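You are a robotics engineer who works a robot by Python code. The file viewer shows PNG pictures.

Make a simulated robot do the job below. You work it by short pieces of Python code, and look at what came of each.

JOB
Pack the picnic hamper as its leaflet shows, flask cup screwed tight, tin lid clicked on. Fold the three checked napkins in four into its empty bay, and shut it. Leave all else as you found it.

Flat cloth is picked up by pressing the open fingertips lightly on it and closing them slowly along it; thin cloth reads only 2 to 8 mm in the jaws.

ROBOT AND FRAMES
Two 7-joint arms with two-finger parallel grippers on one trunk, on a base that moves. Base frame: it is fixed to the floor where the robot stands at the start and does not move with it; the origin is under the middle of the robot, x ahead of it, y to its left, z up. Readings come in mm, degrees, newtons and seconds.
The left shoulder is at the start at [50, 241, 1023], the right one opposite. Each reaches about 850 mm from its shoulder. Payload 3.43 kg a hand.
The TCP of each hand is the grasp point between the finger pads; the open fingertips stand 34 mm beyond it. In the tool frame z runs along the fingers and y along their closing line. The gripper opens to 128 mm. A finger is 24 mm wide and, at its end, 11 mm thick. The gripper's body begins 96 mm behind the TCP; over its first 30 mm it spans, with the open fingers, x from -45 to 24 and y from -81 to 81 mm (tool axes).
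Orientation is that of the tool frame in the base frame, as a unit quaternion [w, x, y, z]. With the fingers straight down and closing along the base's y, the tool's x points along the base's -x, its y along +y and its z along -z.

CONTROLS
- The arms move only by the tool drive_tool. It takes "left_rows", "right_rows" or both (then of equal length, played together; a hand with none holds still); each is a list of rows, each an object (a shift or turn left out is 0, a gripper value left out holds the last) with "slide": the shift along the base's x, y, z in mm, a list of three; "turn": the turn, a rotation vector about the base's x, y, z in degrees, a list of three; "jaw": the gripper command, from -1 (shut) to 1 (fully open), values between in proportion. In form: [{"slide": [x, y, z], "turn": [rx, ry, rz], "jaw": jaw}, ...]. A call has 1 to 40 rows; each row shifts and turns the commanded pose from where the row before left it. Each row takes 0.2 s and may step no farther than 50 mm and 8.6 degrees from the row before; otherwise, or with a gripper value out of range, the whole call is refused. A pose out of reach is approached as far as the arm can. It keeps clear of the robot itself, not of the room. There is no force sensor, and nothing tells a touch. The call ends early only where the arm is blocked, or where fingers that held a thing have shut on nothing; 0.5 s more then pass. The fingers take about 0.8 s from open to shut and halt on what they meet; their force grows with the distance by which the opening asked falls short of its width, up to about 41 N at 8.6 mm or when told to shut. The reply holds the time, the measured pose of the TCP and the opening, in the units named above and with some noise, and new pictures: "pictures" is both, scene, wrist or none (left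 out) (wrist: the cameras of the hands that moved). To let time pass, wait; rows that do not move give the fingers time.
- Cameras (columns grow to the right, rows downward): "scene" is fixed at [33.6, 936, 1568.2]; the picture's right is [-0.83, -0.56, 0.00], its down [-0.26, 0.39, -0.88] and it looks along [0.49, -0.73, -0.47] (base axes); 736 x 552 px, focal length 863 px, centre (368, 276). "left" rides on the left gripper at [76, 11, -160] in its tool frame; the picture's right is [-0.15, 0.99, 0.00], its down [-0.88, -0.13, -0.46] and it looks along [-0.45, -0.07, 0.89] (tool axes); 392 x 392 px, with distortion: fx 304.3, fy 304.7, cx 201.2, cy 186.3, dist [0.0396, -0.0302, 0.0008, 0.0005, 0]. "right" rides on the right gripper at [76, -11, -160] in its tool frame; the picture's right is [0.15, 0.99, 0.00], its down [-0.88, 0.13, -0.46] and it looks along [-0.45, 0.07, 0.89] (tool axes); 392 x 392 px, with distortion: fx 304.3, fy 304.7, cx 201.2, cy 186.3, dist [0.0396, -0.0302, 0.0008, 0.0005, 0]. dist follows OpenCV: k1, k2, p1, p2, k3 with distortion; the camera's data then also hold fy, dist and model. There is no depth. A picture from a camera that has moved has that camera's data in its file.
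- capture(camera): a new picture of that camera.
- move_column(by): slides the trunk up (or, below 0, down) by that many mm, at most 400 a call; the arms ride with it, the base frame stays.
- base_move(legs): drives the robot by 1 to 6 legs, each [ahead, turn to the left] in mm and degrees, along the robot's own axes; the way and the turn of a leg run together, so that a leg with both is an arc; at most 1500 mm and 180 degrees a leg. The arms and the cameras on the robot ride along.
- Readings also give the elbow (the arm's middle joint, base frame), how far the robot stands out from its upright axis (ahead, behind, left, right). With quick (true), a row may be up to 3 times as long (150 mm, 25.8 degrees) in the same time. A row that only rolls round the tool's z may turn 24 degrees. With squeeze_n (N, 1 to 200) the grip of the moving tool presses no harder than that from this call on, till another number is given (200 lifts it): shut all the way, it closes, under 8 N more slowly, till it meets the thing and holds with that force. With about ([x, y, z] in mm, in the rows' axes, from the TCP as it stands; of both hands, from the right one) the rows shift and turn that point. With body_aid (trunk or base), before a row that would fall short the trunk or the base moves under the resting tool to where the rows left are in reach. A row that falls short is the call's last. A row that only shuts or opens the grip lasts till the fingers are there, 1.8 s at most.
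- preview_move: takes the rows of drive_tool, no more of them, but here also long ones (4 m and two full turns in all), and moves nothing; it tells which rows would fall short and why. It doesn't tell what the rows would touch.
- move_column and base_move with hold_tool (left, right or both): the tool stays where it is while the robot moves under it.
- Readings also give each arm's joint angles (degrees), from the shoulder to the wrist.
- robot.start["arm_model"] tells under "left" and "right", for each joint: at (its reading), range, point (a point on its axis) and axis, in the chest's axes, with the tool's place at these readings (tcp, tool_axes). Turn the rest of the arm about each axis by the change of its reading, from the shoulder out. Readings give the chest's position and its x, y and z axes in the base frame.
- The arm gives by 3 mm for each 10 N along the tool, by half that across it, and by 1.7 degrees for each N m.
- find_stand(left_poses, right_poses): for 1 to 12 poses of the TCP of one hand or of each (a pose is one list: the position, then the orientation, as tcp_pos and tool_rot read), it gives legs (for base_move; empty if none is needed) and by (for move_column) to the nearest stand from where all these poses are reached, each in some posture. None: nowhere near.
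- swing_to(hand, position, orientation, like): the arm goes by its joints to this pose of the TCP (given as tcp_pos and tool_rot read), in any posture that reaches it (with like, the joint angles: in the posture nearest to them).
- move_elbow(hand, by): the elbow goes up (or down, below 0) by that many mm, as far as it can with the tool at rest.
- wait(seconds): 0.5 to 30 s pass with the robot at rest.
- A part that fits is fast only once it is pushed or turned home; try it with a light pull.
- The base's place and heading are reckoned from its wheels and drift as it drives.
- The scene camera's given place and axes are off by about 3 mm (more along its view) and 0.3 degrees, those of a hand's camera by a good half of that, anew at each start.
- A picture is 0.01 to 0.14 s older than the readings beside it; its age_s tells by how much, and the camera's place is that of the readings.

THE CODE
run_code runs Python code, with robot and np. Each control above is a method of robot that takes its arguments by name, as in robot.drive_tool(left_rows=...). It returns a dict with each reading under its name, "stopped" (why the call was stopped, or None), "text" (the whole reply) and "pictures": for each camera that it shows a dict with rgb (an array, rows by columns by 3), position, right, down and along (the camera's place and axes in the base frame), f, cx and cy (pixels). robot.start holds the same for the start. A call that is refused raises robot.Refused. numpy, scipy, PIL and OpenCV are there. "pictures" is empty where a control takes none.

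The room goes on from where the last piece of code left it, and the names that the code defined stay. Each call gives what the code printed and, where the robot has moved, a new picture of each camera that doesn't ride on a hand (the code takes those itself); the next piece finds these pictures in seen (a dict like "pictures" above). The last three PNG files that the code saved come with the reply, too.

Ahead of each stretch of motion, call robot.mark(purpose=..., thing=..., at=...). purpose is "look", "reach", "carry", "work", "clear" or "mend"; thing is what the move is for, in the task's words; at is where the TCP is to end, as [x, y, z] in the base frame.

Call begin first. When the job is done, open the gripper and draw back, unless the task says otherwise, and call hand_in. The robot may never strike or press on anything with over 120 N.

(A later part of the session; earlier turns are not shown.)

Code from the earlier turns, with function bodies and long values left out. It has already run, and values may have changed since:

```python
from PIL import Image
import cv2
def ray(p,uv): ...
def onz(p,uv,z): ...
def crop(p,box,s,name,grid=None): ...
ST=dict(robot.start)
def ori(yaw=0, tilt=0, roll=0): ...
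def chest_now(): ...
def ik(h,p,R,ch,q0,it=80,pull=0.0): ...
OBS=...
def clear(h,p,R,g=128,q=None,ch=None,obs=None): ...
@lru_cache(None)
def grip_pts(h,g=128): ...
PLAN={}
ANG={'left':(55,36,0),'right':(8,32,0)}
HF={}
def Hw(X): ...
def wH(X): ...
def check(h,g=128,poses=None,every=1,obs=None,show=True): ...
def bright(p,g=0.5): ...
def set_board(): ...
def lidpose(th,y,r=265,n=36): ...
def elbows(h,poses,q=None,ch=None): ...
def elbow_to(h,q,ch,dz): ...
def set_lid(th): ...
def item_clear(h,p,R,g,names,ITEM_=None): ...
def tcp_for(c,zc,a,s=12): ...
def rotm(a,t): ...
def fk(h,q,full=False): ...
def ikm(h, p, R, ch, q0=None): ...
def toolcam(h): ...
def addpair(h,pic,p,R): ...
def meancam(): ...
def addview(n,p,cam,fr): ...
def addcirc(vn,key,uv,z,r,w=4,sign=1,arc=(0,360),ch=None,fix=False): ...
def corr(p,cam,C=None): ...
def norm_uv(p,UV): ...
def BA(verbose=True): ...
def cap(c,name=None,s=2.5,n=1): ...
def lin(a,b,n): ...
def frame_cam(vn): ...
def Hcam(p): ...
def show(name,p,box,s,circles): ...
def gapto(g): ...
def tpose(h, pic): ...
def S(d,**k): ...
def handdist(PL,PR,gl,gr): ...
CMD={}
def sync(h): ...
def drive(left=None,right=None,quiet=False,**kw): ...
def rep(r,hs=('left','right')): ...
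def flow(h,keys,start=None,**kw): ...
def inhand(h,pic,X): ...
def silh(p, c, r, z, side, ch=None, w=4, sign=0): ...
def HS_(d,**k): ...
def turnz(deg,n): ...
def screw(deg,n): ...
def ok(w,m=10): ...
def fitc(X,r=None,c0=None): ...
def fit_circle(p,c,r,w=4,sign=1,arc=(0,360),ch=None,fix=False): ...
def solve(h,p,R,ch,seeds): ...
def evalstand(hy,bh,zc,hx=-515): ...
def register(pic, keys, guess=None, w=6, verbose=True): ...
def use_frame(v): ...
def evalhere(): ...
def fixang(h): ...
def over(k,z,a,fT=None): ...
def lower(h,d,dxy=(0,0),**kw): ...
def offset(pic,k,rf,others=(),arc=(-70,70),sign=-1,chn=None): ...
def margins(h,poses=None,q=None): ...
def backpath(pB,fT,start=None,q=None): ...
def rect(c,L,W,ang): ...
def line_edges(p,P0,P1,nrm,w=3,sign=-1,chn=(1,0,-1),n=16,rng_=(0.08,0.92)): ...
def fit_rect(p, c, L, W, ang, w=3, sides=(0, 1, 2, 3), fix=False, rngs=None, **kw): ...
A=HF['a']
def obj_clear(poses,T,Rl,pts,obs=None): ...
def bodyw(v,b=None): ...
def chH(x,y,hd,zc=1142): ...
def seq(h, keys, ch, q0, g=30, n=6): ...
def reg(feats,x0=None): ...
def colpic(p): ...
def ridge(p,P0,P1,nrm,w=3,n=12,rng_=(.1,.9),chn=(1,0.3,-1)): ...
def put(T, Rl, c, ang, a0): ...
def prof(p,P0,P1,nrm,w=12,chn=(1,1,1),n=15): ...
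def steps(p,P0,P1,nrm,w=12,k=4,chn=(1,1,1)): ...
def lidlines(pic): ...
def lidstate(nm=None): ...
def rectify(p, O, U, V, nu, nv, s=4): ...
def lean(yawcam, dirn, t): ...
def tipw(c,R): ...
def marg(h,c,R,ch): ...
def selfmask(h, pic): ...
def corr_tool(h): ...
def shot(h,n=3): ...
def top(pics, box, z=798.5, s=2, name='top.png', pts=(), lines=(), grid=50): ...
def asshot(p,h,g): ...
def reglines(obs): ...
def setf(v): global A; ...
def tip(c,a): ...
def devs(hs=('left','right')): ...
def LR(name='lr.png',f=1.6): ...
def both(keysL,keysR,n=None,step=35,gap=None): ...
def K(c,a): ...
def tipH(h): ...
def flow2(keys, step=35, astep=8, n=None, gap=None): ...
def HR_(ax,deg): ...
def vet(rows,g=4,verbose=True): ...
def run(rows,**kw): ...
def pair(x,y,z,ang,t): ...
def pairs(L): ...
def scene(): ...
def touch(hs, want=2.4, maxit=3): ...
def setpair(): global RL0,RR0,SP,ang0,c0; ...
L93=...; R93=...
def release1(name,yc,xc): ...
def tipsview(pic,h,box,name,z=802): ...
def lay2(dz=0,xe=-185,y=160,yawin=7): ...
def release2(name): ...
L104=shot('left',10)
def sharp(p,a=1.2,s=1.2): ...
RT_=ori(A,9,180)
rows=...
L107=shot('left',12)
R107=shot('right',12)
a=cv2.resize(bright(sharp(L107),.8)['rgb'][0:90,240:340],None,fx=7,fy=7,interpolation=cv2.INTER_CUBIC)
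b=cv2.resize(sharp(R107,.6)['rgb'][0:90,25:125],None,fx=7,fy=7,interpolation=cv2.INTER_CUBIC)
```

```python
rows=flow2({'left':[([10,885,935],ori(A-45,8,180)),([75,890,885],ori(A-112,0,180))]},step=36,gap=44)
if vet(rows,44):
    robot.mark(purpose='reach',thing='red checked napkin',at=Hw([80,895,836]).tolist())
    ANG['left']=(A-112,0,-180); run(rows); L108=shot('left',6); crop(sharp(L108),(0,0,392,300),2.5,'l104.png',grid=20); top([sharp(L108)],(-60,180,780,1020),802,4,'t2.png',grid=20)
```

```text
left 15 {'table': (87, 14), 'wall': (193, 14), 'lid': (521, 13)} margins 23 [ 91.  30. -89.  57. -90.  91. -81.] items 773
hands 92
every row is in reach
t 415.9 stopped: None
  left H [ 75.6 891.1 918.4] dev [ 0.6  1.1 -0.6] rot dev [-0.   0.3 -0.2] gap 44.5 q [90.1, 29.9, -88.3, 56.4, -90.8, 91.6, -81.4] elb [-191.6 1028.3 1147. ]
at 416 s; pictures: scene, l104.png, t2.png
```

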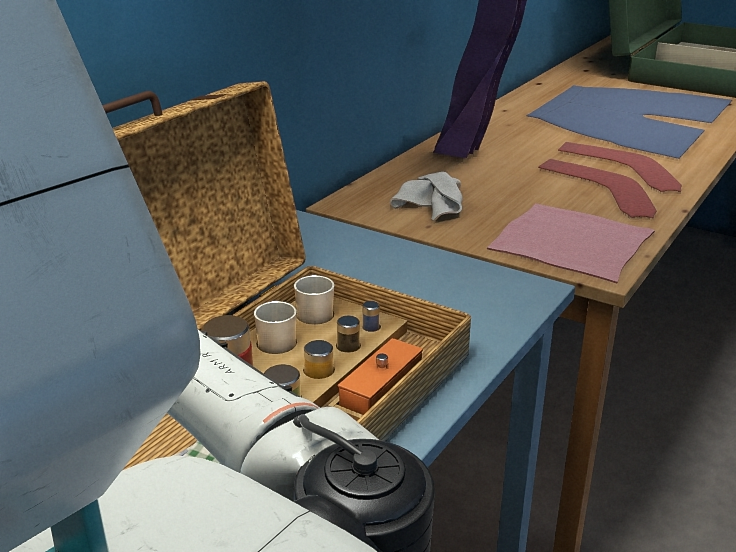

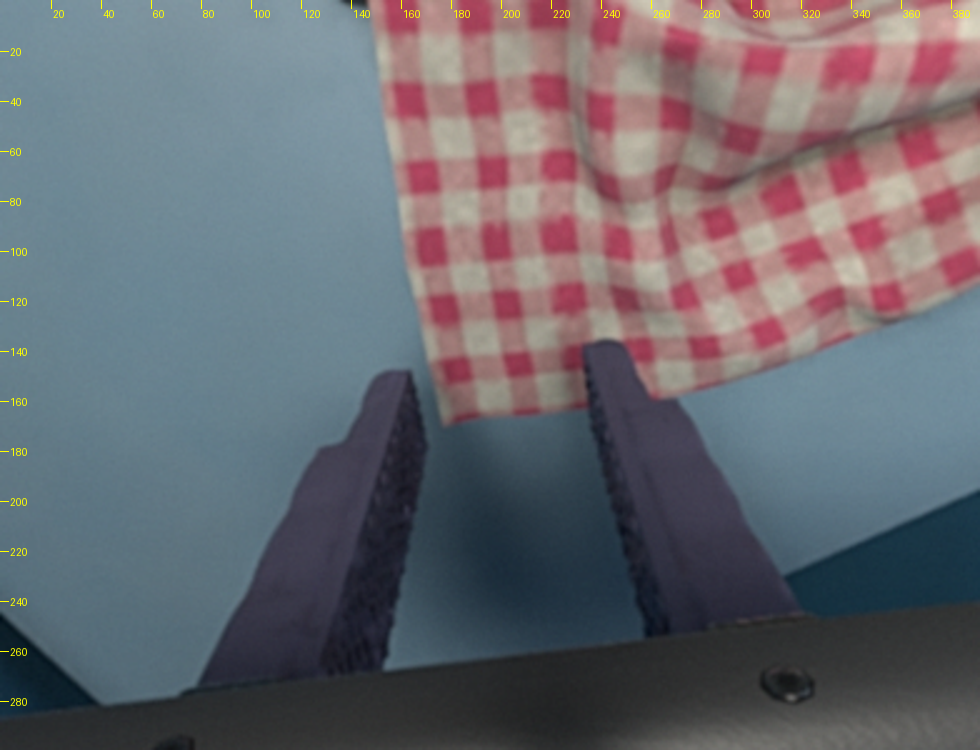

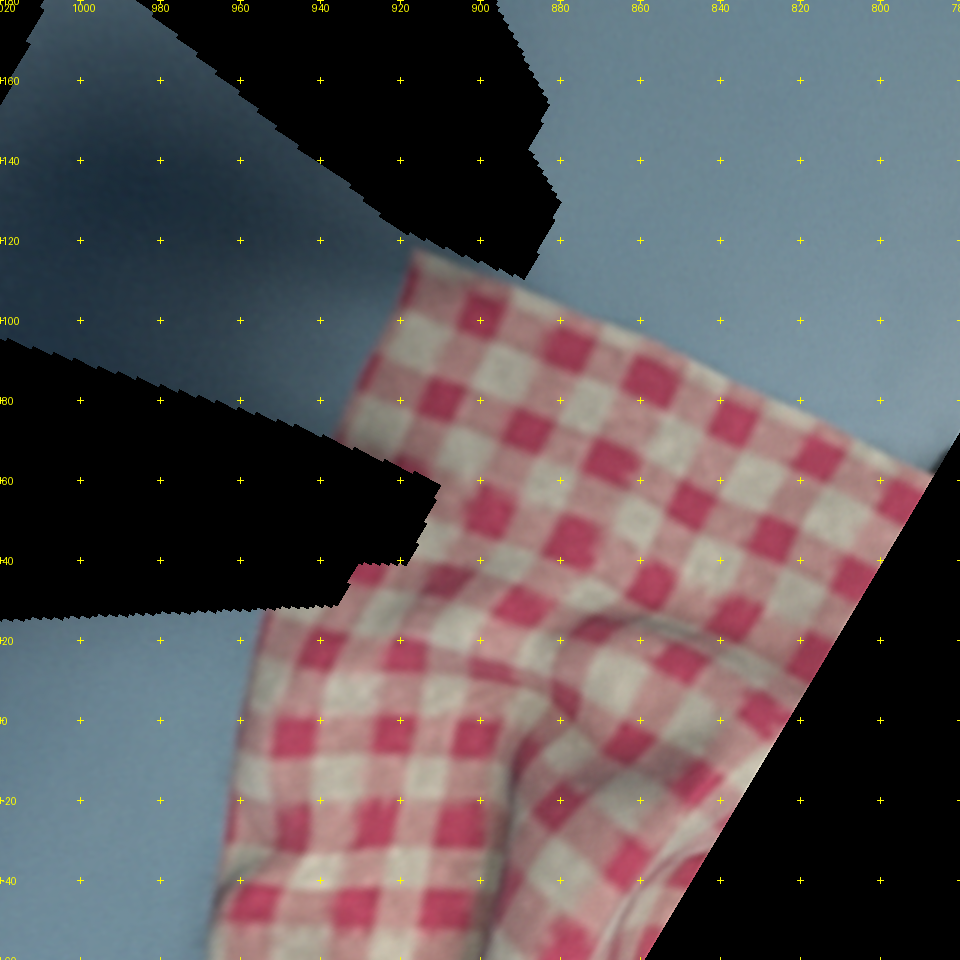

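```python
RF=ori(A-113.5,0,180); c=np.array([82,911,801.2])
rows=flow2({'left':[(c+[0,-2,28],RF),(c+[0,0,5],RF)]},step=24,gap=40)
if vet(rows,40):
    rows['left']+=[S([0,0,-3]),S([0,0,-2])]; run(rows)
    if touch(('left',)):
        robot.mark(purpose='work',thing='red checked napkin',at=CMD['left'][0].tolist())
        drive(left=[gapto(g) for g in(32,23,14)]+[{'jaw':-1}]); devs(('left',))
    L109,R109=LR()
```

```text
left 4 {'table': (9, 3), 'wall': (186, 2), 'lid': (531, 0)} margins 25 [ 83.  30. -90.  52. -93.  83. -87.] items 779
hands 116
every row is in reach
t 417.4 stopped: None
  left H [ 82.5 911.9 835.5] dev [0.5 0.9 0.3] rot dev [-0.2  0.  -0. ] gap 40.3 q [82.3, 29.5, -89.6, 51.1, -92.9, 83.1, -87.4] elb [-192.7 1025.4 1108. ]
left tip [ 83.2 910.5 801.6] dev [ 1.3 -0.4  0.4] rot [-0.3  0.1 -0.1] gap 40.3
left tip [ 83.2 910.4 801.4] dev [ 1.2 -0.4  2.2] rot [-0.3  0.1 -0. ] gap 40.3
t 420.1 stopped: None
  left H [ 82.8 911.7 835.3] dev [0.8 0.7 2.1] rot dev [-0.2 -0.1 -0. ] gap 2.0 q [82.2, 29.5, -89.6, 51.1, -93.0, 82.9, -87.3] elb [-193.7 1026.4 1108. ]
left tip [ 83.6 910.3 801.6] dev [ 1.5 -0.6  2.4] rot [-0.3 -0.1 -0. ] gap 2.0
at 420 s; pictures: scene, lr.png
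```

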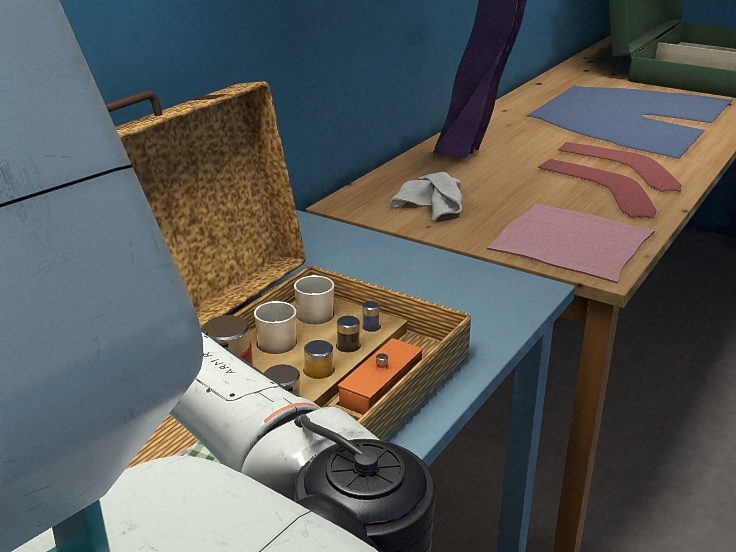

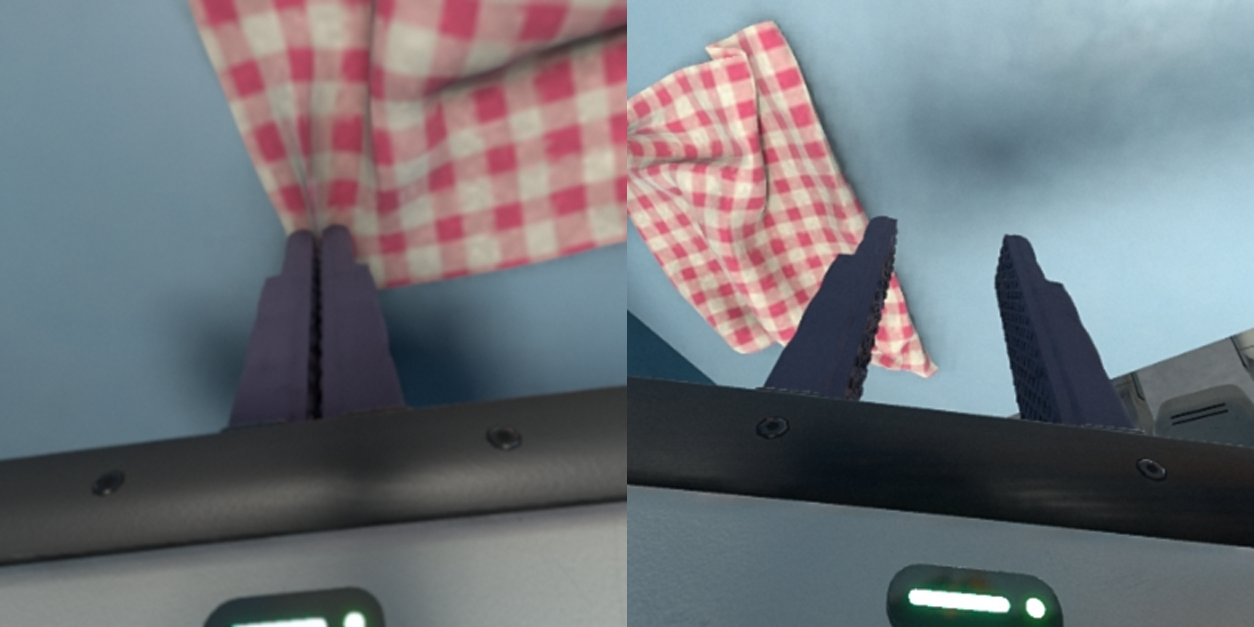

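```python
rows=flow2({'left':[([80,925,822],RF),([50,1000,832],ori(A-100,0,180)),([5,1085,835],ori(A-85,0,180))]},step=20)
if vet(rows):
    robot.mark(purpose='work',thing='red checked napkin',at=PLAN['left'][-1][0].tolist())
    run(rows); L110,R110=LR(); top([R110,L110],(-280,160,700,1150),804,2.2,'t2.png')
```

```text
left 11 {'table': (19, 0), 'wall': (187, 0), 'lid': (550, 0)} margins 29 [ 84.  59. -89.  72. -92.  86. -68.] items 792
hands 146
every row is in reach
STOPPED stopped in row 8 (left hand): the arm was blocked; the commanded pose is now the measured one
t 422.0 stopped: stopped in row 8 (left hand): the arm was blocked; the commanded pose is now the measured one
  left H [ 51.3 985.2 864.5] dev [0. 0. 0.] rot dev [0. 0. 0.] gap 2.0 q [84.2, 44.4, -88.7, 64.4, -92.4, 85.7, -76.6] elb [-228.8 1093.9 1123. ]
at 422 s; pictures: scene, lr.png, t2.png
```

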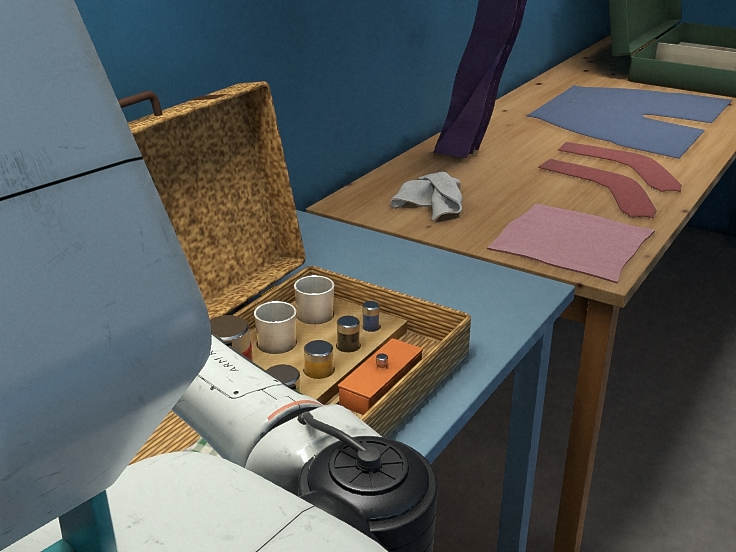

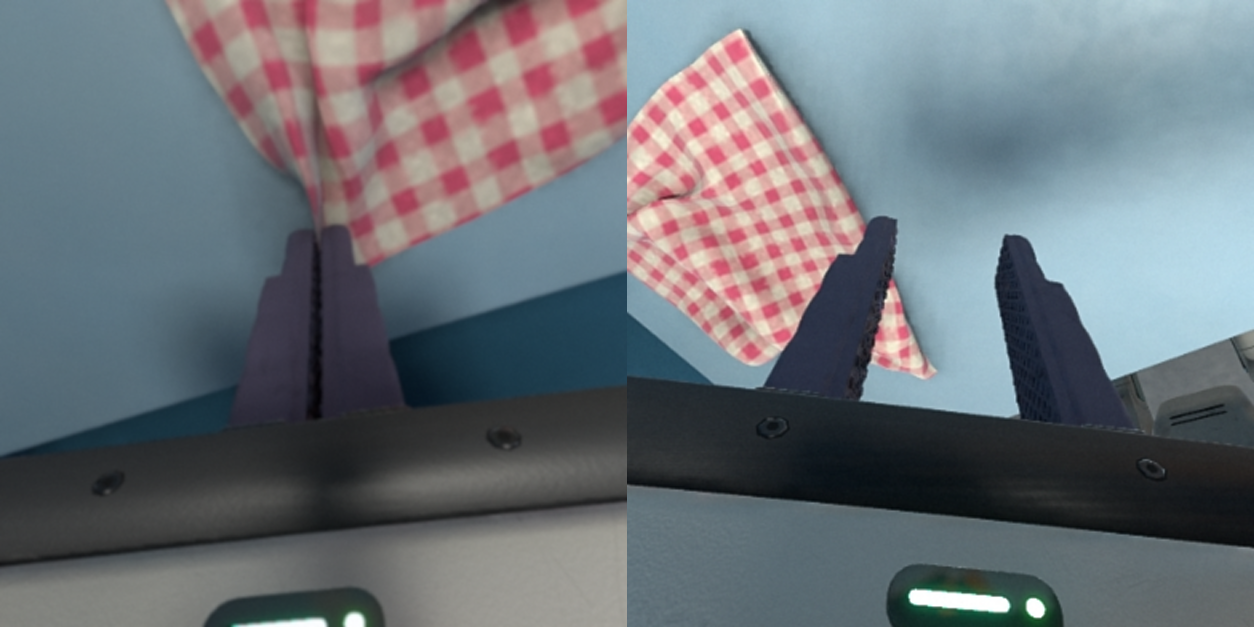

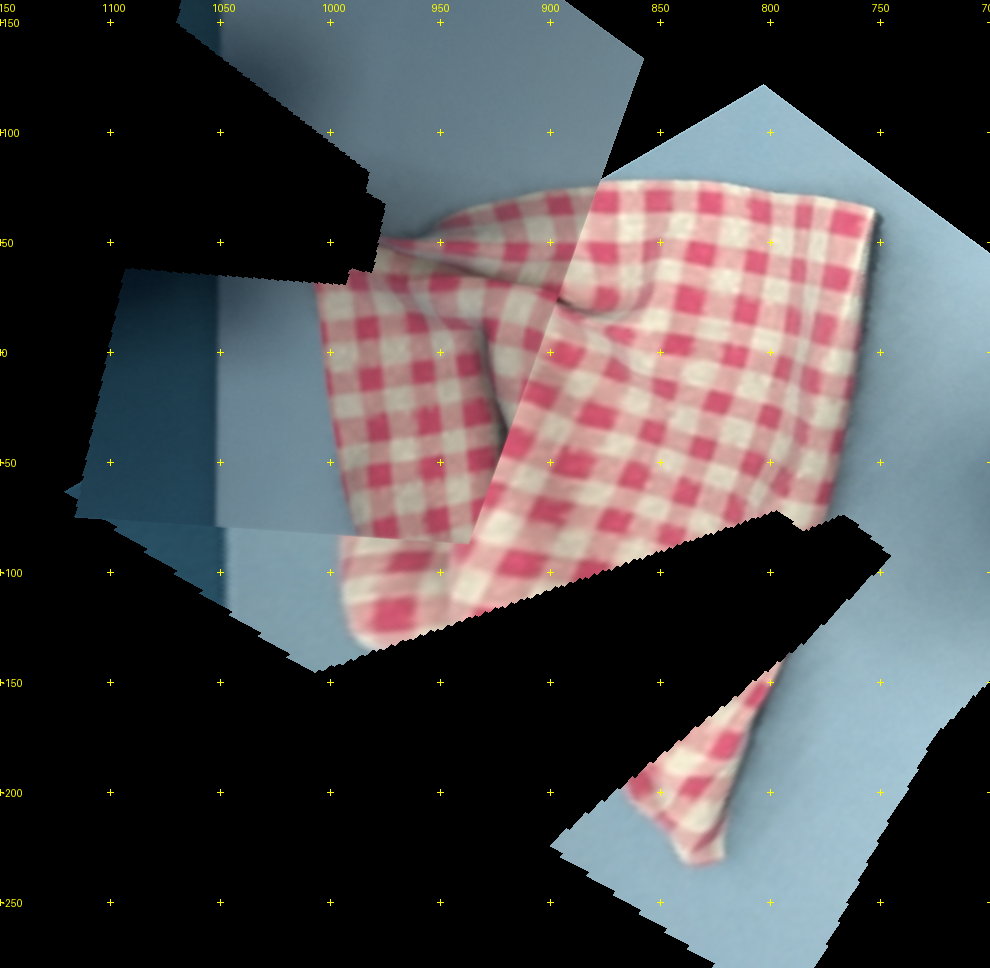

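```python
print(ST['text'][:1500])
print('base',wH([*ST['robot x, y, heading'][:2],0]),ST['robot x, y, heading'][2]-A,'chest',wH(ST['chest position']))
print('wall foot L107',[onz(L107,uv,0).round() .tolist() for uv in[(0,283),(70,247)]])
print('R93',[onz(R93,uv,0).round().tolist() for uv in[(3,233),(47,197)]],'L93',[onz(L93,uv,0).round().tolist() for uv in[(0,74),(25,70)]])
for i in(5,6,7,8,10):
    p,R=PLAN['left'][i]; q,e=ik('left',p,R,chest_now(),ST['left_joint angles']); pts=fk('left',q,True)[2]@chest_now()[1].T+chest_now()[0]; print(i+1,wH(p).round(),'elbow',wH(pts[3]).round(),'wrist',wH(pts[5]).round(),q.round())
crop(bright(L108,.5),(0,0,392,300),2.5,'a.png',grid=20); crop(bright(L104,.5),(0,0,200,300),3,'b.png',grid=20); crop(bright(L110,.5),(0,0,392,300),2.5,'c.png',grid=20)
```

```text
clock: 422.0
left_tcp_pos: [770.5, 1170.1, 864.5]
left_tool_rot: [0.0, -0.651, 0.759, 0.001]
left_finger_gap: 2.0
left_joint angles: [84.2, 44.4, -88.7, 64.4, -92.4, 85.7, -76.6]
left_elbow: [486.0, 1267.0, 1123.0]
right_tcp_pos: [647.8, 836.4, 987.5]
right_tool_rot: [-0.1, 0.926, -0.361, -0.043]
right_finger_gap: 43.7
right_joint angles: [91.6, 14.8, -79.0, 86.5, -84.6, 90.1, 112.9]
right_elbow: [528.0, 520.0, 1159.0]
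left joints allow a turn about the tool's z of: [90.0, -250.0]
trunk travel left (down, up): [-317.0, 84.0]
robot x, y, heading: [183.5, 833.1, -2.1]
stands out: [640.0, 280.0, 500.0, 370.0]
chest position: [185.9, 830.9, 1146.1]
chest axes: [[0.9993, -0.037, -0.0013], [0.037, 0.9993, 0.0043], [0.0012, -0.0043, 1.0]]
stopped in row 8 (left hand): the arm was blocked; the commanded pose is now the measured one
base [-549.3  673.1    0. ] -4.509808275388952 chest [-547.   670.8 1146.1]
wall foot L107 [[-476.0, 1803.0, 0.0], [-367.0, 1489.0, 0.0]]
R93 [[-793.0, 1630.0, 0.0], [-584.0, 1427.0, 0.0]] L93 [[-188.0, 1572.0, 0.0], [-189.0, 1480.0, 0.0]]
6 [  49. 1003.  866.] elbow [-235. 1100. 1125.] wrist [  49. 1003. 1102.] [ 84.  46. -89.  65. -92.  86. -77.]
7 [  41. 1019.  867.] elbow [-245. 1111. 1126.] wrist [  41. 1019. 1103.] [ 84.  49. -88.  66. -92.  86. -75.]
8 [  32. 1036.  868.] elbow [-255. 1122. 1127.] wrist [  32. 1036. 1104.] [ 84.  52. -88.  68. -92.  86. -73.]
9 [  24. 1053.  868.] elbow [-265. 1133. 1128.] wrist [  23. 1053. 1104.] [ 84.  55. -88.  70. -92.  86. -71.]
11 [   5. 1085.  869.] elbow [-287. 1152. 1130.] wrist [   5. 1085. 1105.] [ 84.  60. -88.  72. -92.  85. -68.]
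at 422 s; pictures: a.png, b.png, c.png
```

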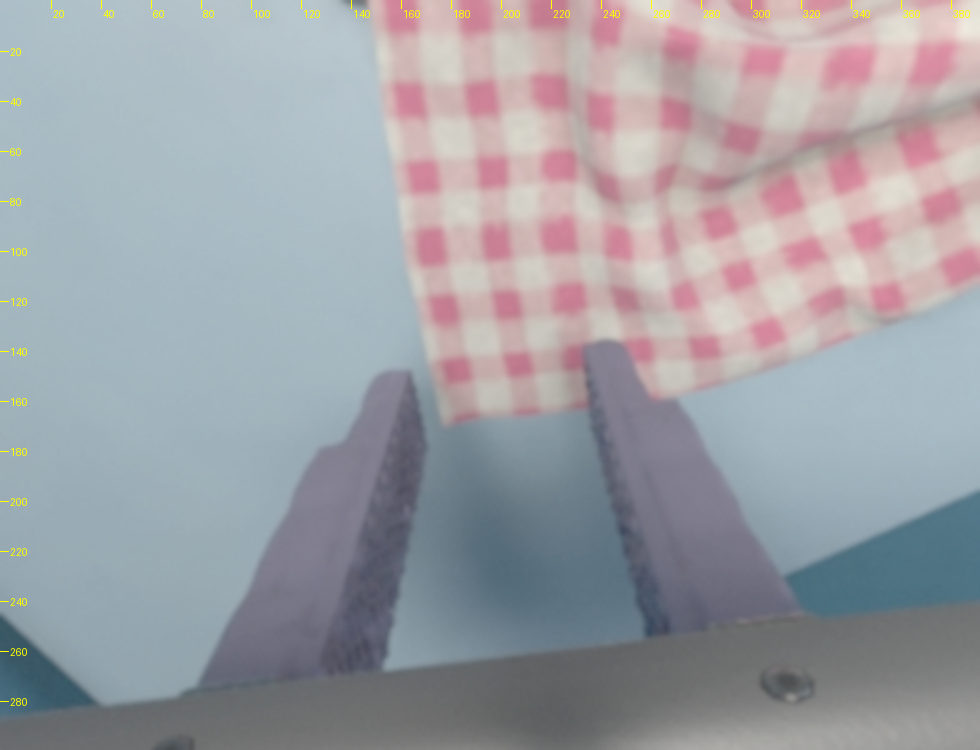

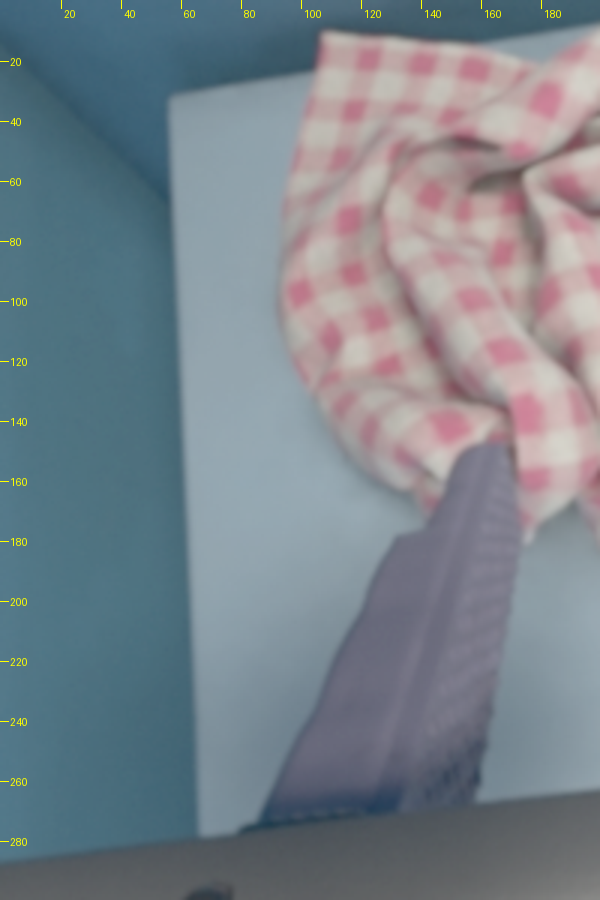

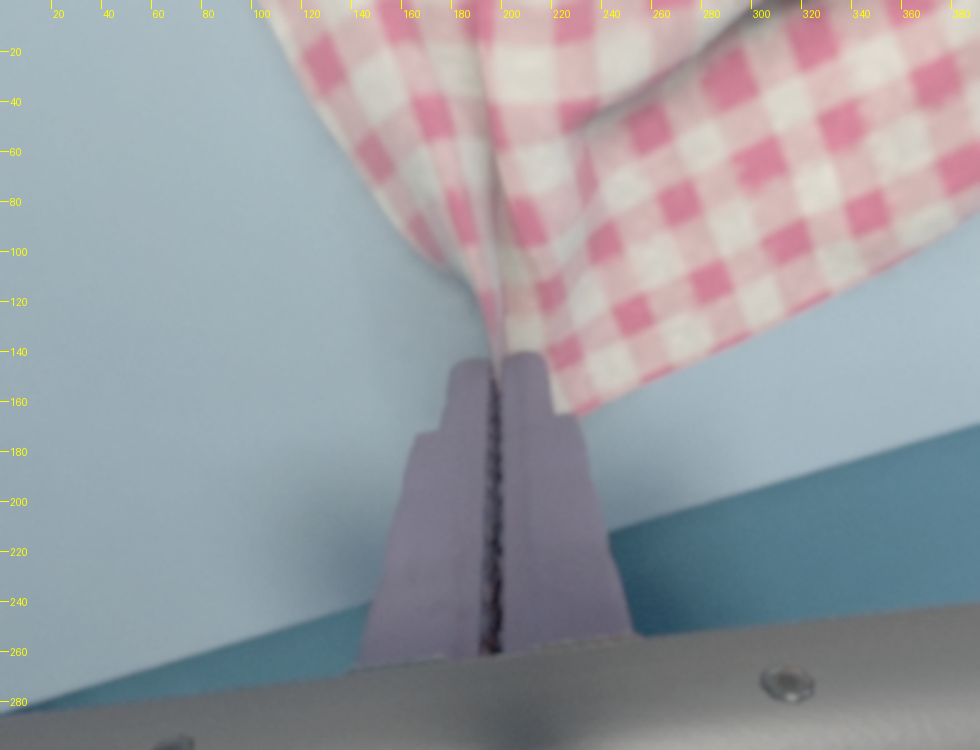

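```python
def vline(pics):
    # a vertical edge seen in several pictures: least-squares x,y
    M=[];b=[]
    for p,uvs in pics:
        for uv in uvs:
            o,v=ray(p,uv); n=np.array([-v[1],v[0]]); n/=np.linalg.norm(n); M.append(n); b.append(n@o[:2])
    M=np.array(M);b=np.array(b); x=np.linalg.lstsq(M,b,rcond=None)[0]; return x.round(),(M@x-b).round()
print('front edge',vline([(L107,[(0,283),(70,247)]),(R93,[(3,233),(47,197)]),(L93,[(0,74),(25,70)])]))
for p in(L107,R93,L93,L104): print(p['position'].round())
o,v=ray(L104,(0,16)); o2,v2=ray(L104,(56,67))
for xw in(352,380,420): print(xw,(o+v*(xw-o[0])/v[0]).round(),(o2+v2*(xw-o2[0])/v2[0]).round())
for i in(5,6,7): 
    p,R=PLAN['left'][i]; print(i+1,wH(grip_pts('left',2)@R.T+p)[:,1].max().round())
crop(bright(L107,.6),(0,100,200,300),4,'a.png',grid=20); crop(bright(L93,.6),(0,0,200,200),4,'b.png',grid=20)
```

```text
front edge (array([-188., 1117.]), array([12.,  2.,  0., -8., -4., -4.]))
[ -64.  865. 1154.]
[  94.  879. 1148.]
[-195.  857. 1144.]
[  60.  869. 1138.]
352 [ 352. 1107.  821.] [ 352. 1103.  704.]
380 [ 380. 1130.  791.] [ 380. 1126.  663.]
420 [ 420. 1162.  747.] [ 420. 1158.  603.]
6 1052.0
7 1068.0
8 1083.0
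at 422 s; pictures: a.png, b.png
```

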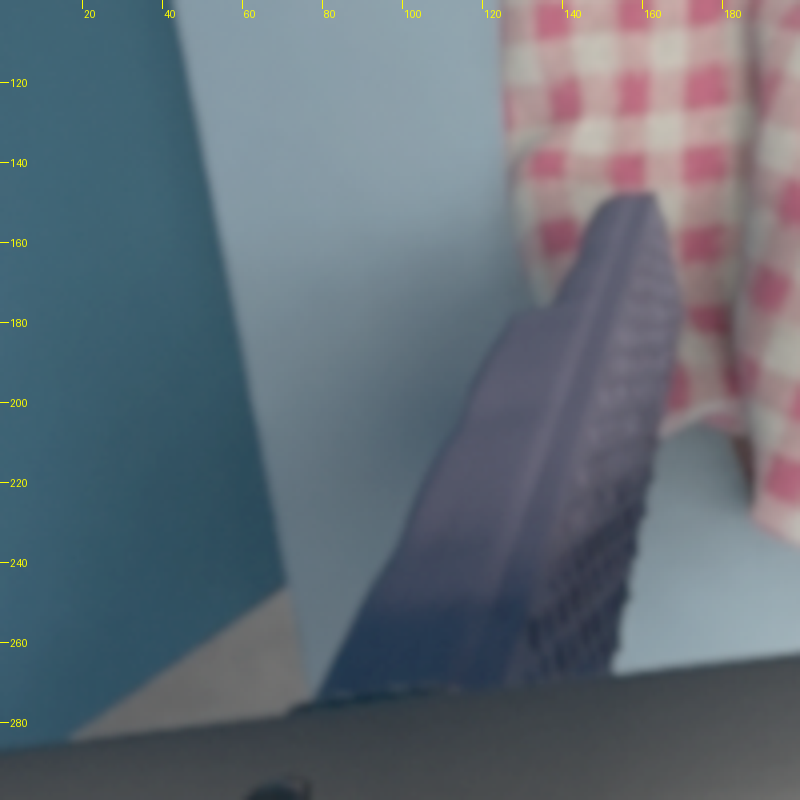

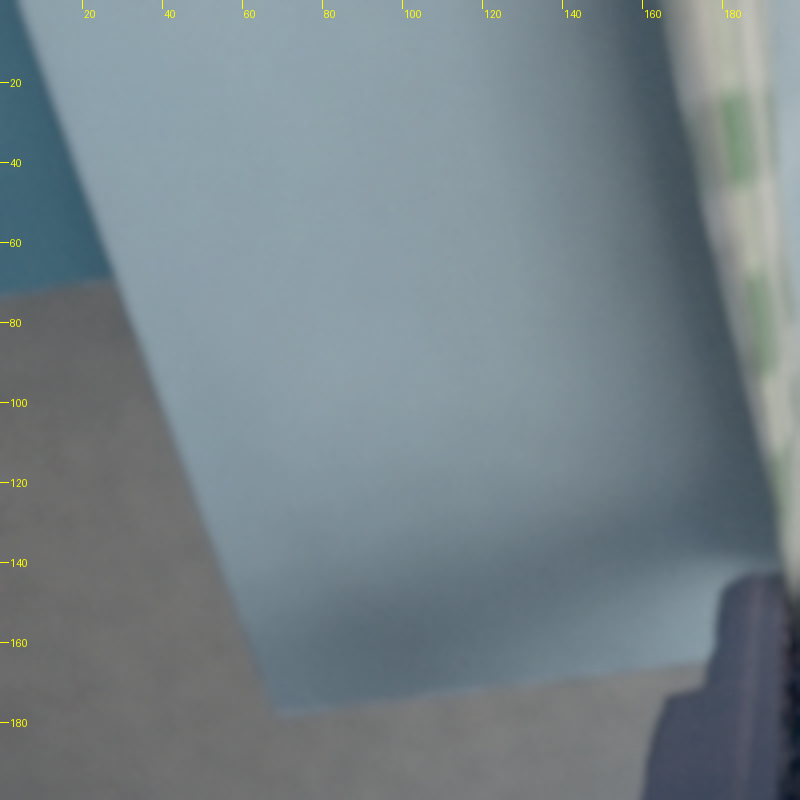

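```python
_setf0=setf
def setf(v):
    _setf0(v); OBS['pier']=(Hw([105,1215,1200]),HF['R'],np.array([300,100,1200.]))
setf([*HF['o'][:2],HF['a']])
sync('left'); sync('right'); RLn=CMD['left'][1]; print(tipH('left'))
rows=flow2({'left':[([45,935,860],RLn),([0,885,980],ori(A-85,0,180)),([-60,850,1125],ori(A-60,0,180))]},step=30)
E=elbows('left',PLAN['left']); print([(np.round(wH(e[0])).astype(int).tolist(),clear('left',p,R,3,e[1],chest_now(),['pier'])['pier']) for e,(p,R) in zip(E,PLAN['left'])])
good=vet(rows)
```

```text
[ 52.  984.1 830.7]
[([-223, 1083, 1129], -10), ([-219, 1078, 1136], -8), ([-218, 1077, 1146], -7), ([-219, 1078, 1156], -8), ([-220, 1079, 1167], -8), ([-221, 1079, 1178], -7), ([-222, 1077, 1190], -6), ([-222, 1074, 1201], -3), ([-223, 1071, 1214], 0), ([-224, 1067, 1227], 4), ([-228, 1063, 1246], 10), ([-237, 1059, 1271], 18)]
left 12 {'pier': (-10, 0), 'table': (46, 0), 'wall': (218, 0)} margins 2 [118.  37. -86.  81. -69. 113.  -6.] items 786
hands 90
every row is in reach
at 422 s; pictures: scene
```

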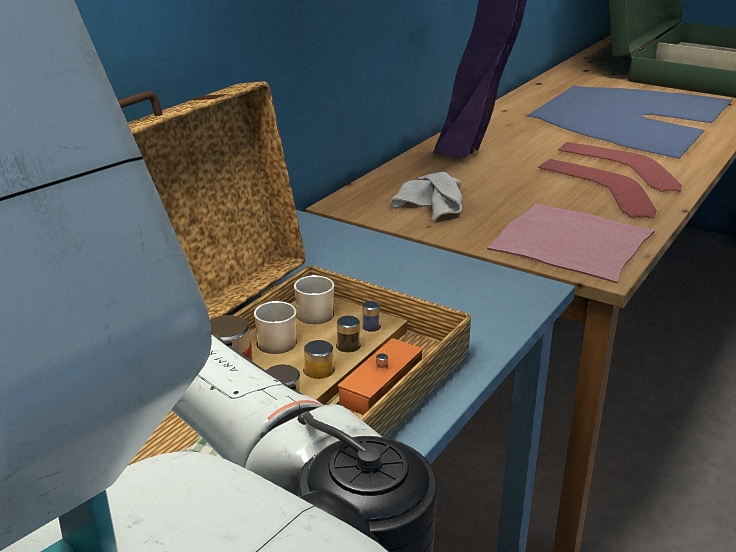

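```python
for keys in ([([62,930,850],RLn),([75,870,930],ori(A-90,0,180)),([50,835,1040],HR_([0,1,0],-6)@ori(A-80,0,180)),([15,815,1120],HR_([0,1,0],-12)@ori(A-65,0,180))],):
    rows=flow2({'left':keys},step=30)
    E=elbows('left',PLAN['left']); print([(np.round(wH(e[0])).astype(int).tolist(),clear('left',p,R,3,e[1],chest_now(),['pier'])['pier']) for e,(p,R) in zip(E,PLAN['left'])])
    good=vet(rows)
```

```text
[([-218, 1076, 1127], -6), ([-209, 1061, 1131], 4), ([-201, 1047, 1139], 17), ([-194, 1033, 1148], 30), ([-189, 1021, 1160], 42), ([-187, 1011, 1172], 52), ([-187, 1010, 1184], 53), ([-190, 1014, 1196], 49), ([-194, 1018, 1208], 45), ([-198, 1020, 1220], 43), ([-202, 1022, 1231], 42), ([-207, 1024, 1243], 40), ([-212, 1026, 1255], 39)]
left 13 {'pier': (-6, 0), 'table': (40, 0), 'wall': (196, 4)} margins 8 [112.  30. -80.  76. -86. 107. -14.] items 755
hands 98
every row is in reach
at 422 s; pictures: scene
```

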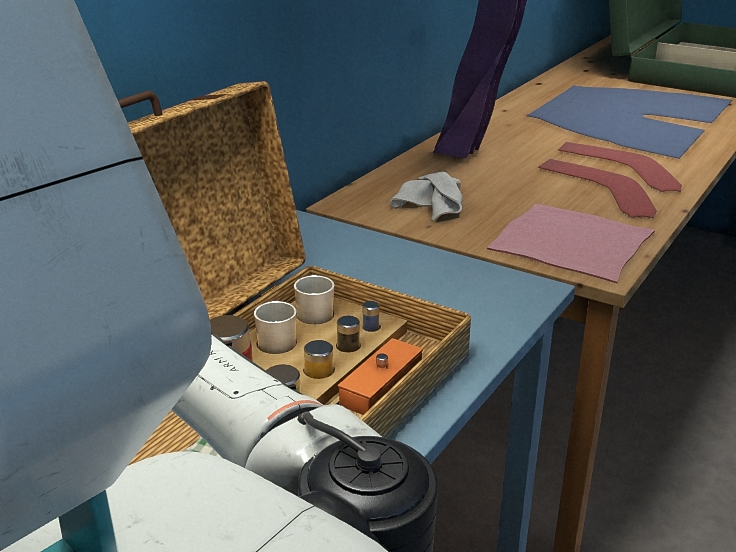

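```python
RRl=ori(A+40,48,180)
kr=[([-95,655,950],HR_([1,0,0],14)@ori(A-30,5,180)),([-105,650,935],ori(A+20,25,190)),([-105,650,915],ori(A+35,40,182)),([-100,655,905],RRl)]
rows=flow2({'left':keys,'right':kr},step=30,astep=7)
if vet(rows,44):
    robot.mark(purpose='mend',thing='red checked napkin',at=PLAN['left'][-1][0].tolist())
    ANG['right']=(A+40,48,180); run(rows); robot.wait(seconds=0.6); L111,R111=LR(f=1.8)
```

```text
left 17 {'pier': (-7, 0), 'table': (41, 0), 'wall': (195, 7)} margins 8 [112.  30. -80.  76. -86. 107. -14.] items 755
right 17 {'table': (99, 16), 'front': (184, 16), 'leftw': (184, 16)} margins 13 [  84.   39.  -97.  131. -143.   57.   63.] items 495
hands 148
every row is in reach
t 425.9 stopped: None
  left H [   6.4  818.1 1152.4] dev [-1.6  3.1 -0.9] rot dev [ 0.1 -0.1  0.1] gap 2.0 q [116.0, 30.7, -86.4, 76.1, -81.4, 104.0, -13.7] elb [-220.5 1031.5 1268.1]
  right H [-121.2  641.   928.4] dev [-1.8  2.3  0.6] rot dev [ 0.  -0.1 -0.1] gap 43.7 q [83.5, 39.2, -96.9, 131.9, -143.2, 57.2, 63.5] elb [-281.2  230.4 1115. ]
at 428 s; pictures: scene, lr.png
```

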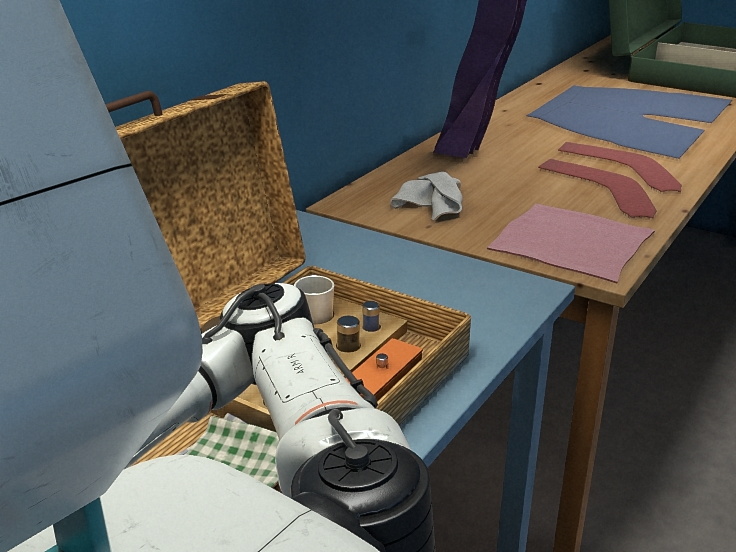

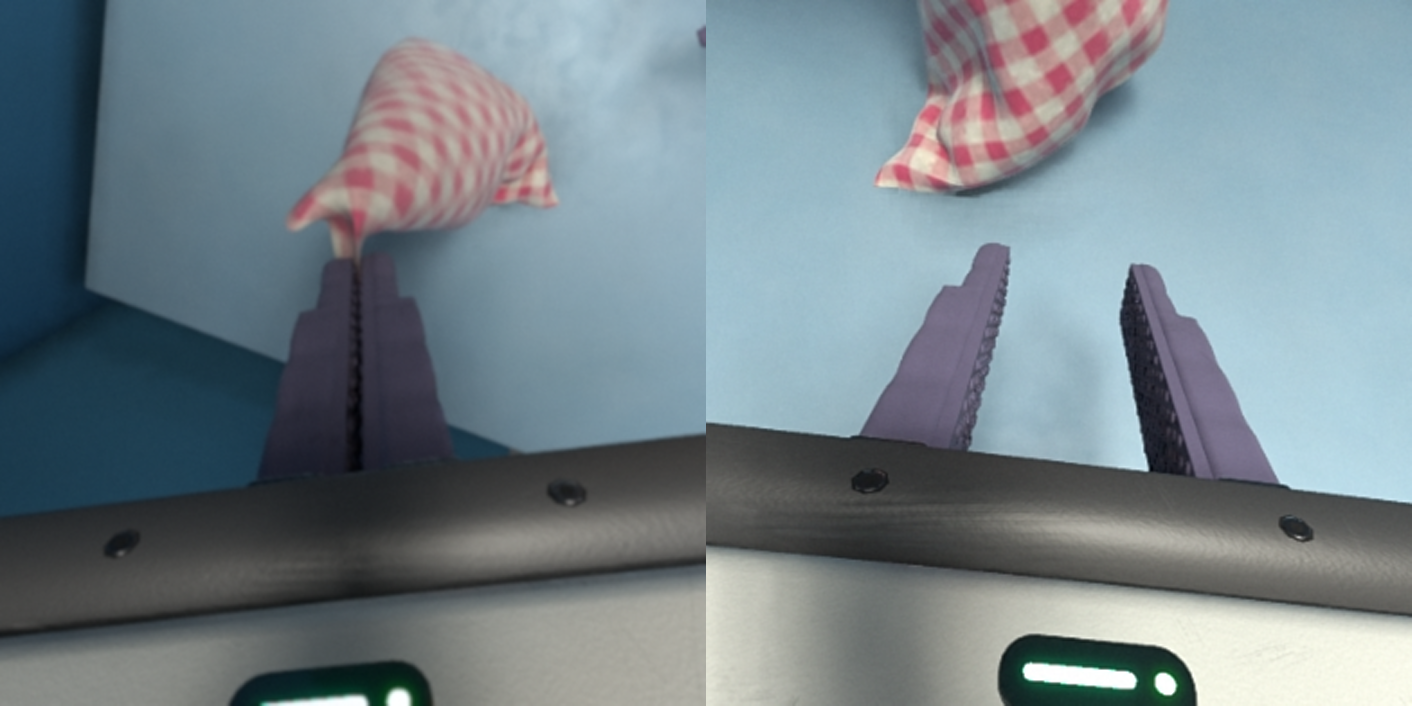

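```python
sync('left'); sync('right')
kl=[([-50,800,1105],HR_([0,1,0],-10)@ori(A-50,0,180)),([-150,775,1035],HR_([0,1,0],-6)@ori(A-25,0,180)),([-240,755,925],ori(A-5,0,180)),([-285,745,840],ori(A,0,180))]
kr=[([-90,630,920],ori(A+35,40,180)),([-70,620,945],ori(A+28,30,180)),([-40,660,955],ori(A+22,24,180)),([-15,715,950],ori(A+20,22,180))]
rows=flow2({'left':kl,'right':kr},step=24,astep=7)
if vet(rows,44):
    robot.mark(purpose='mend',thing='red checked napkin',at=PLAN['left'][-1][0].tolist())
    ANG['right']=(A+20,22,180); ANG['left']=(A,0,-180)
    print(handdist(PLAN['left'],PLAN['right'],3,44))
```

```text
left 19 {'pier': (8, 11), 'table': (42, 18), 'wall': (305, 0)} margins 6 [  99.   29. -106.  138.  -94.   76.  113.] items 664
right 19 {'table': (104, 0), 'leftw': (198, 0), 'front': (199, 0)} margins 13 [ 99.   5. -91.  84. -99.  78.  56.] items 490
hands 8
every row is in reach
[183, 161, 138, 115, 96, 85, 82, 74, 57, 47, 37, 29, 33, 16, 9, 8, 25, 45, 68]
at 429 s; pictures: scene
```

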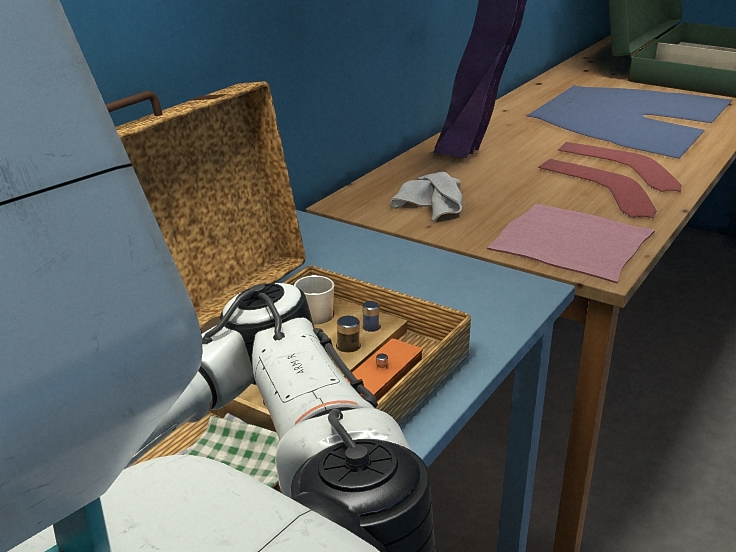

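```python
kl=[([-45,775,1108],HR_([0,1,0],-10)@ori(A-50,0,180)),([-150,735,1038],HR_([0,1,0],-6)@ori(A-25,0,180)),([-240,730,928],ori(A-5,0,180)),([-280,735,842],ori(A,0,180))]
kr=[([-80,600,925],ori(A+33,40,180)),([-45,570,945],ori(A+24,29,180)),([-15,570,955],ori(A+20,22,180)),([0,630,955],ori(A+20,22,180))]
rows=flow2({'left':kl,'right':kr},step=24,astep=7)
good=vet(rows,44); hd=handdist(PLAN['left'],PLAN['right'],3,44); print(hd)
if good and min(hd)>30 and check('left',3,show=False)['pier'][0]>22:
    run(rows)
    rows=flow2({'right':[([20,730,945],ori(A+22,24,180))]},step=30)
    if vet(rows,44):
        robot.mark(purpose='reach',thing='red checked napkin',at=Hw([20,790,836]).tolist()); run(rows)
    L112,R112=LR(f=1.8); top([R112,L112],(-340,200,600,1000),804,2,'t2.png')
```

```text
left 19 {'pier': (34, 10), 'table': (44, 18), 'wall': (301, 0)} margins 8 [ 100.   27. -107.  136.  -92.   75.  112.] items 653
right 19 {'table': (106, 0), 'leftw': (199, 0), 'front': (200, 0)} margins 13 [100.  19. -92.  91. -97.  76.  49.] items 452
hands 67
every row is in reach
[185, 164, 142, 120, 103, 95, 96, 88, 78, 73, 67, 68, 70, 72, 78, 80, 77, 76, 83]
t 433.2 stopped: None
  left H [-280.9  735.9  876.3] dev [-0.9  0.9  0.3] rot dev [ 0.3  0.2 -0.2] gap 2.0 q [102.1, 26.0, -108.5, 135.6, -91.4, 73.3, 112.3] elb [-188.5 1007.2 1200. ]
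  right H [-11.5 626.1 987.1] dev [0.4 0.4 0.6] rot dev [-0.2 -0.2 -0.2] gap 43.7 q [99.7, 18.5, -91.9, 90.7, -97.6, 76.6, 49.5] elb [-228.1  327.2 1196. ]
right 4 {'table': (143, 3), 'leftw': (274, 0), 'front': (275, 0)} margins 25 [  98.    2.  -92.   75. -100.   74.   49.] items 539
hands 80
every row is in reach
t 434.5 stopped: None
  right H [  7.8 725.9 976.7] dev [0.6 1.  0.6] rot dev [ 0.1  0.2 -0.1] gap 43.7 q [97.7, 1.4, -91.9, 74.5, -99.8, 74.1, 49.0] elb [-209.3  417.5 1187. ]
at 434 s; pictures: scene, lr.png, t2.png
```

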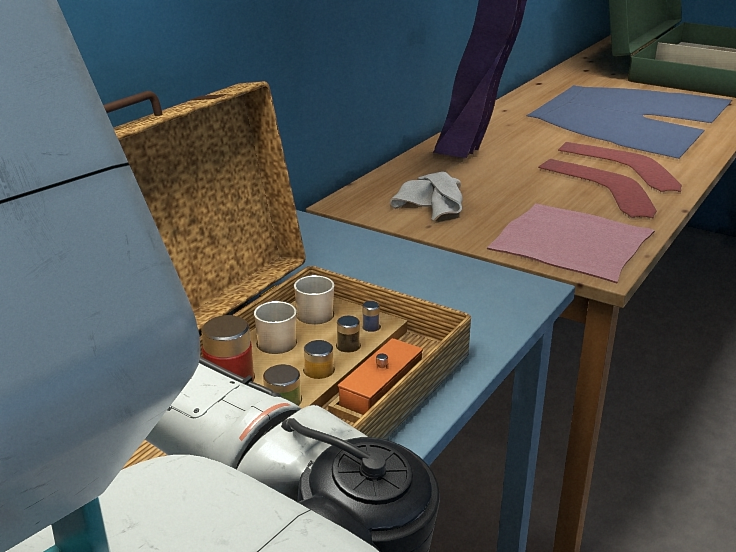

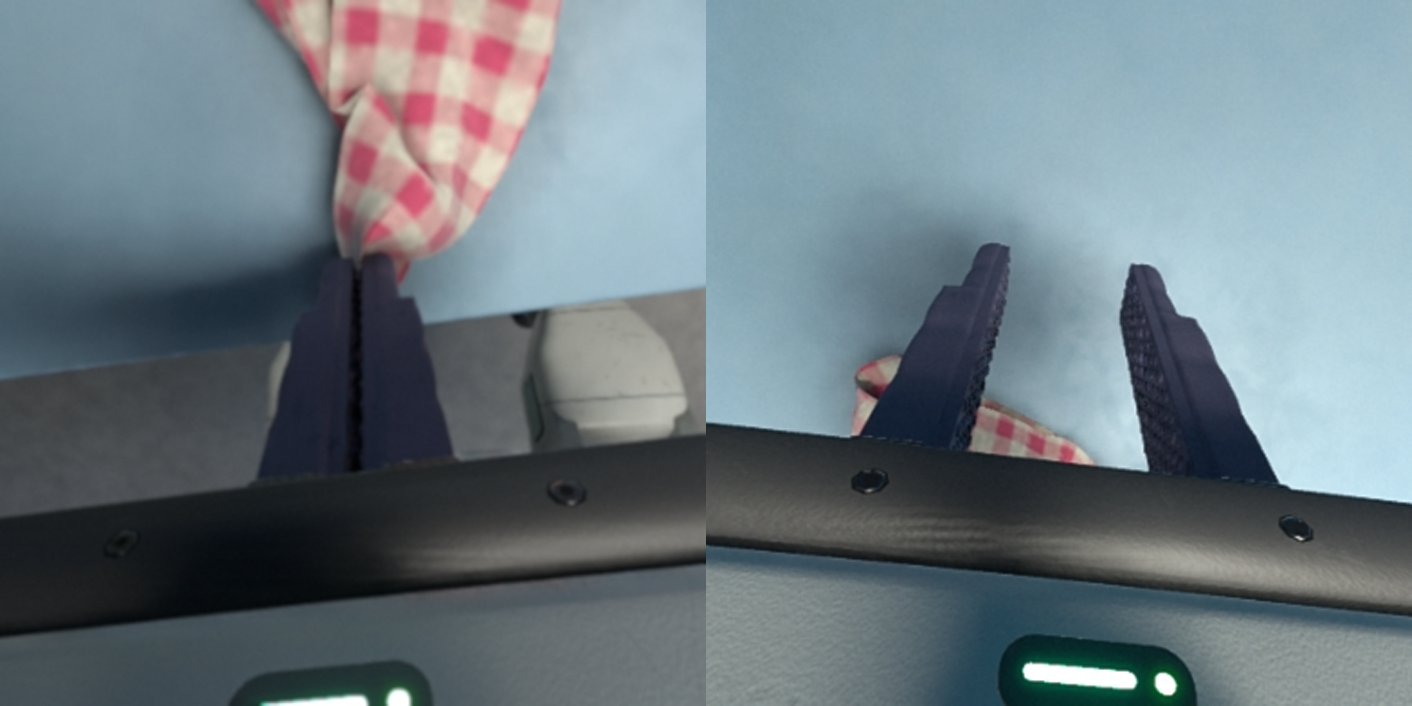

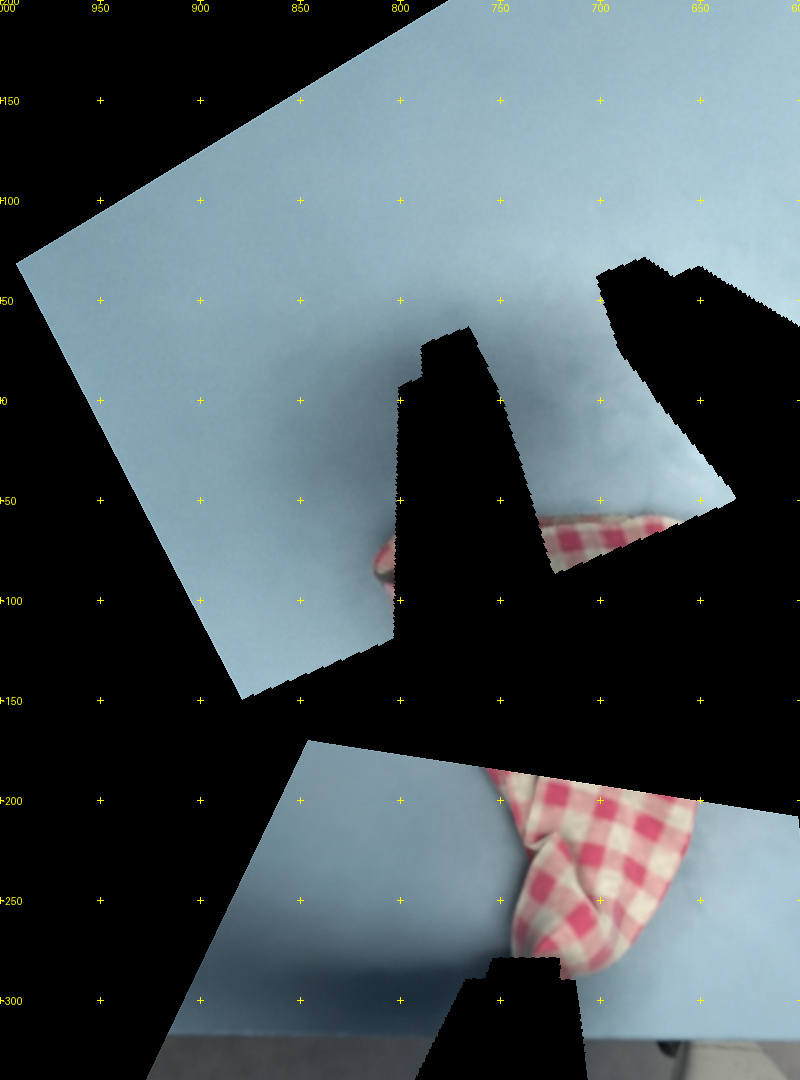

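```python
rows=flow2({'right':[([-75,715,935],ori(A,4,180))]},step=30,gap=44)
if vet(rows,44):
    robot.mark(purpose='reach',thing='red checked napkin',at=Hw([-80,740,836]).tolist()); ANG['right']=(A,4,180); run(rows)
    R113=shot('right',8); crop(sharp(R113,.6),(0,0,392,290),2.7,'a.png',grid=20); top([sharp(R113,.6),L112],(-300,20,600,880),808,3.2,'t2.png')
```

```text
right 4 {'table': (137, 3), 'leftw': (290, 0), 'front': (291, 0)} margins 21 [ 98.  -2. -90.  73. -86.  91.  71.] items 610
hands 48
every row is in reach
t 435.7 stopped: None
  right H [-77.1 716.  969.5] dev [0.3 1.  0.6] rot dev [-0.2 -0.2 -0. ] gap 43.7 q [98.2, -2.6, -89.8, 73.0, -86.2, 91.1, 71.1] elb [-209.3  439.5 1190. ]
at 436 s; pictures: scene, a.png, t2.png
```

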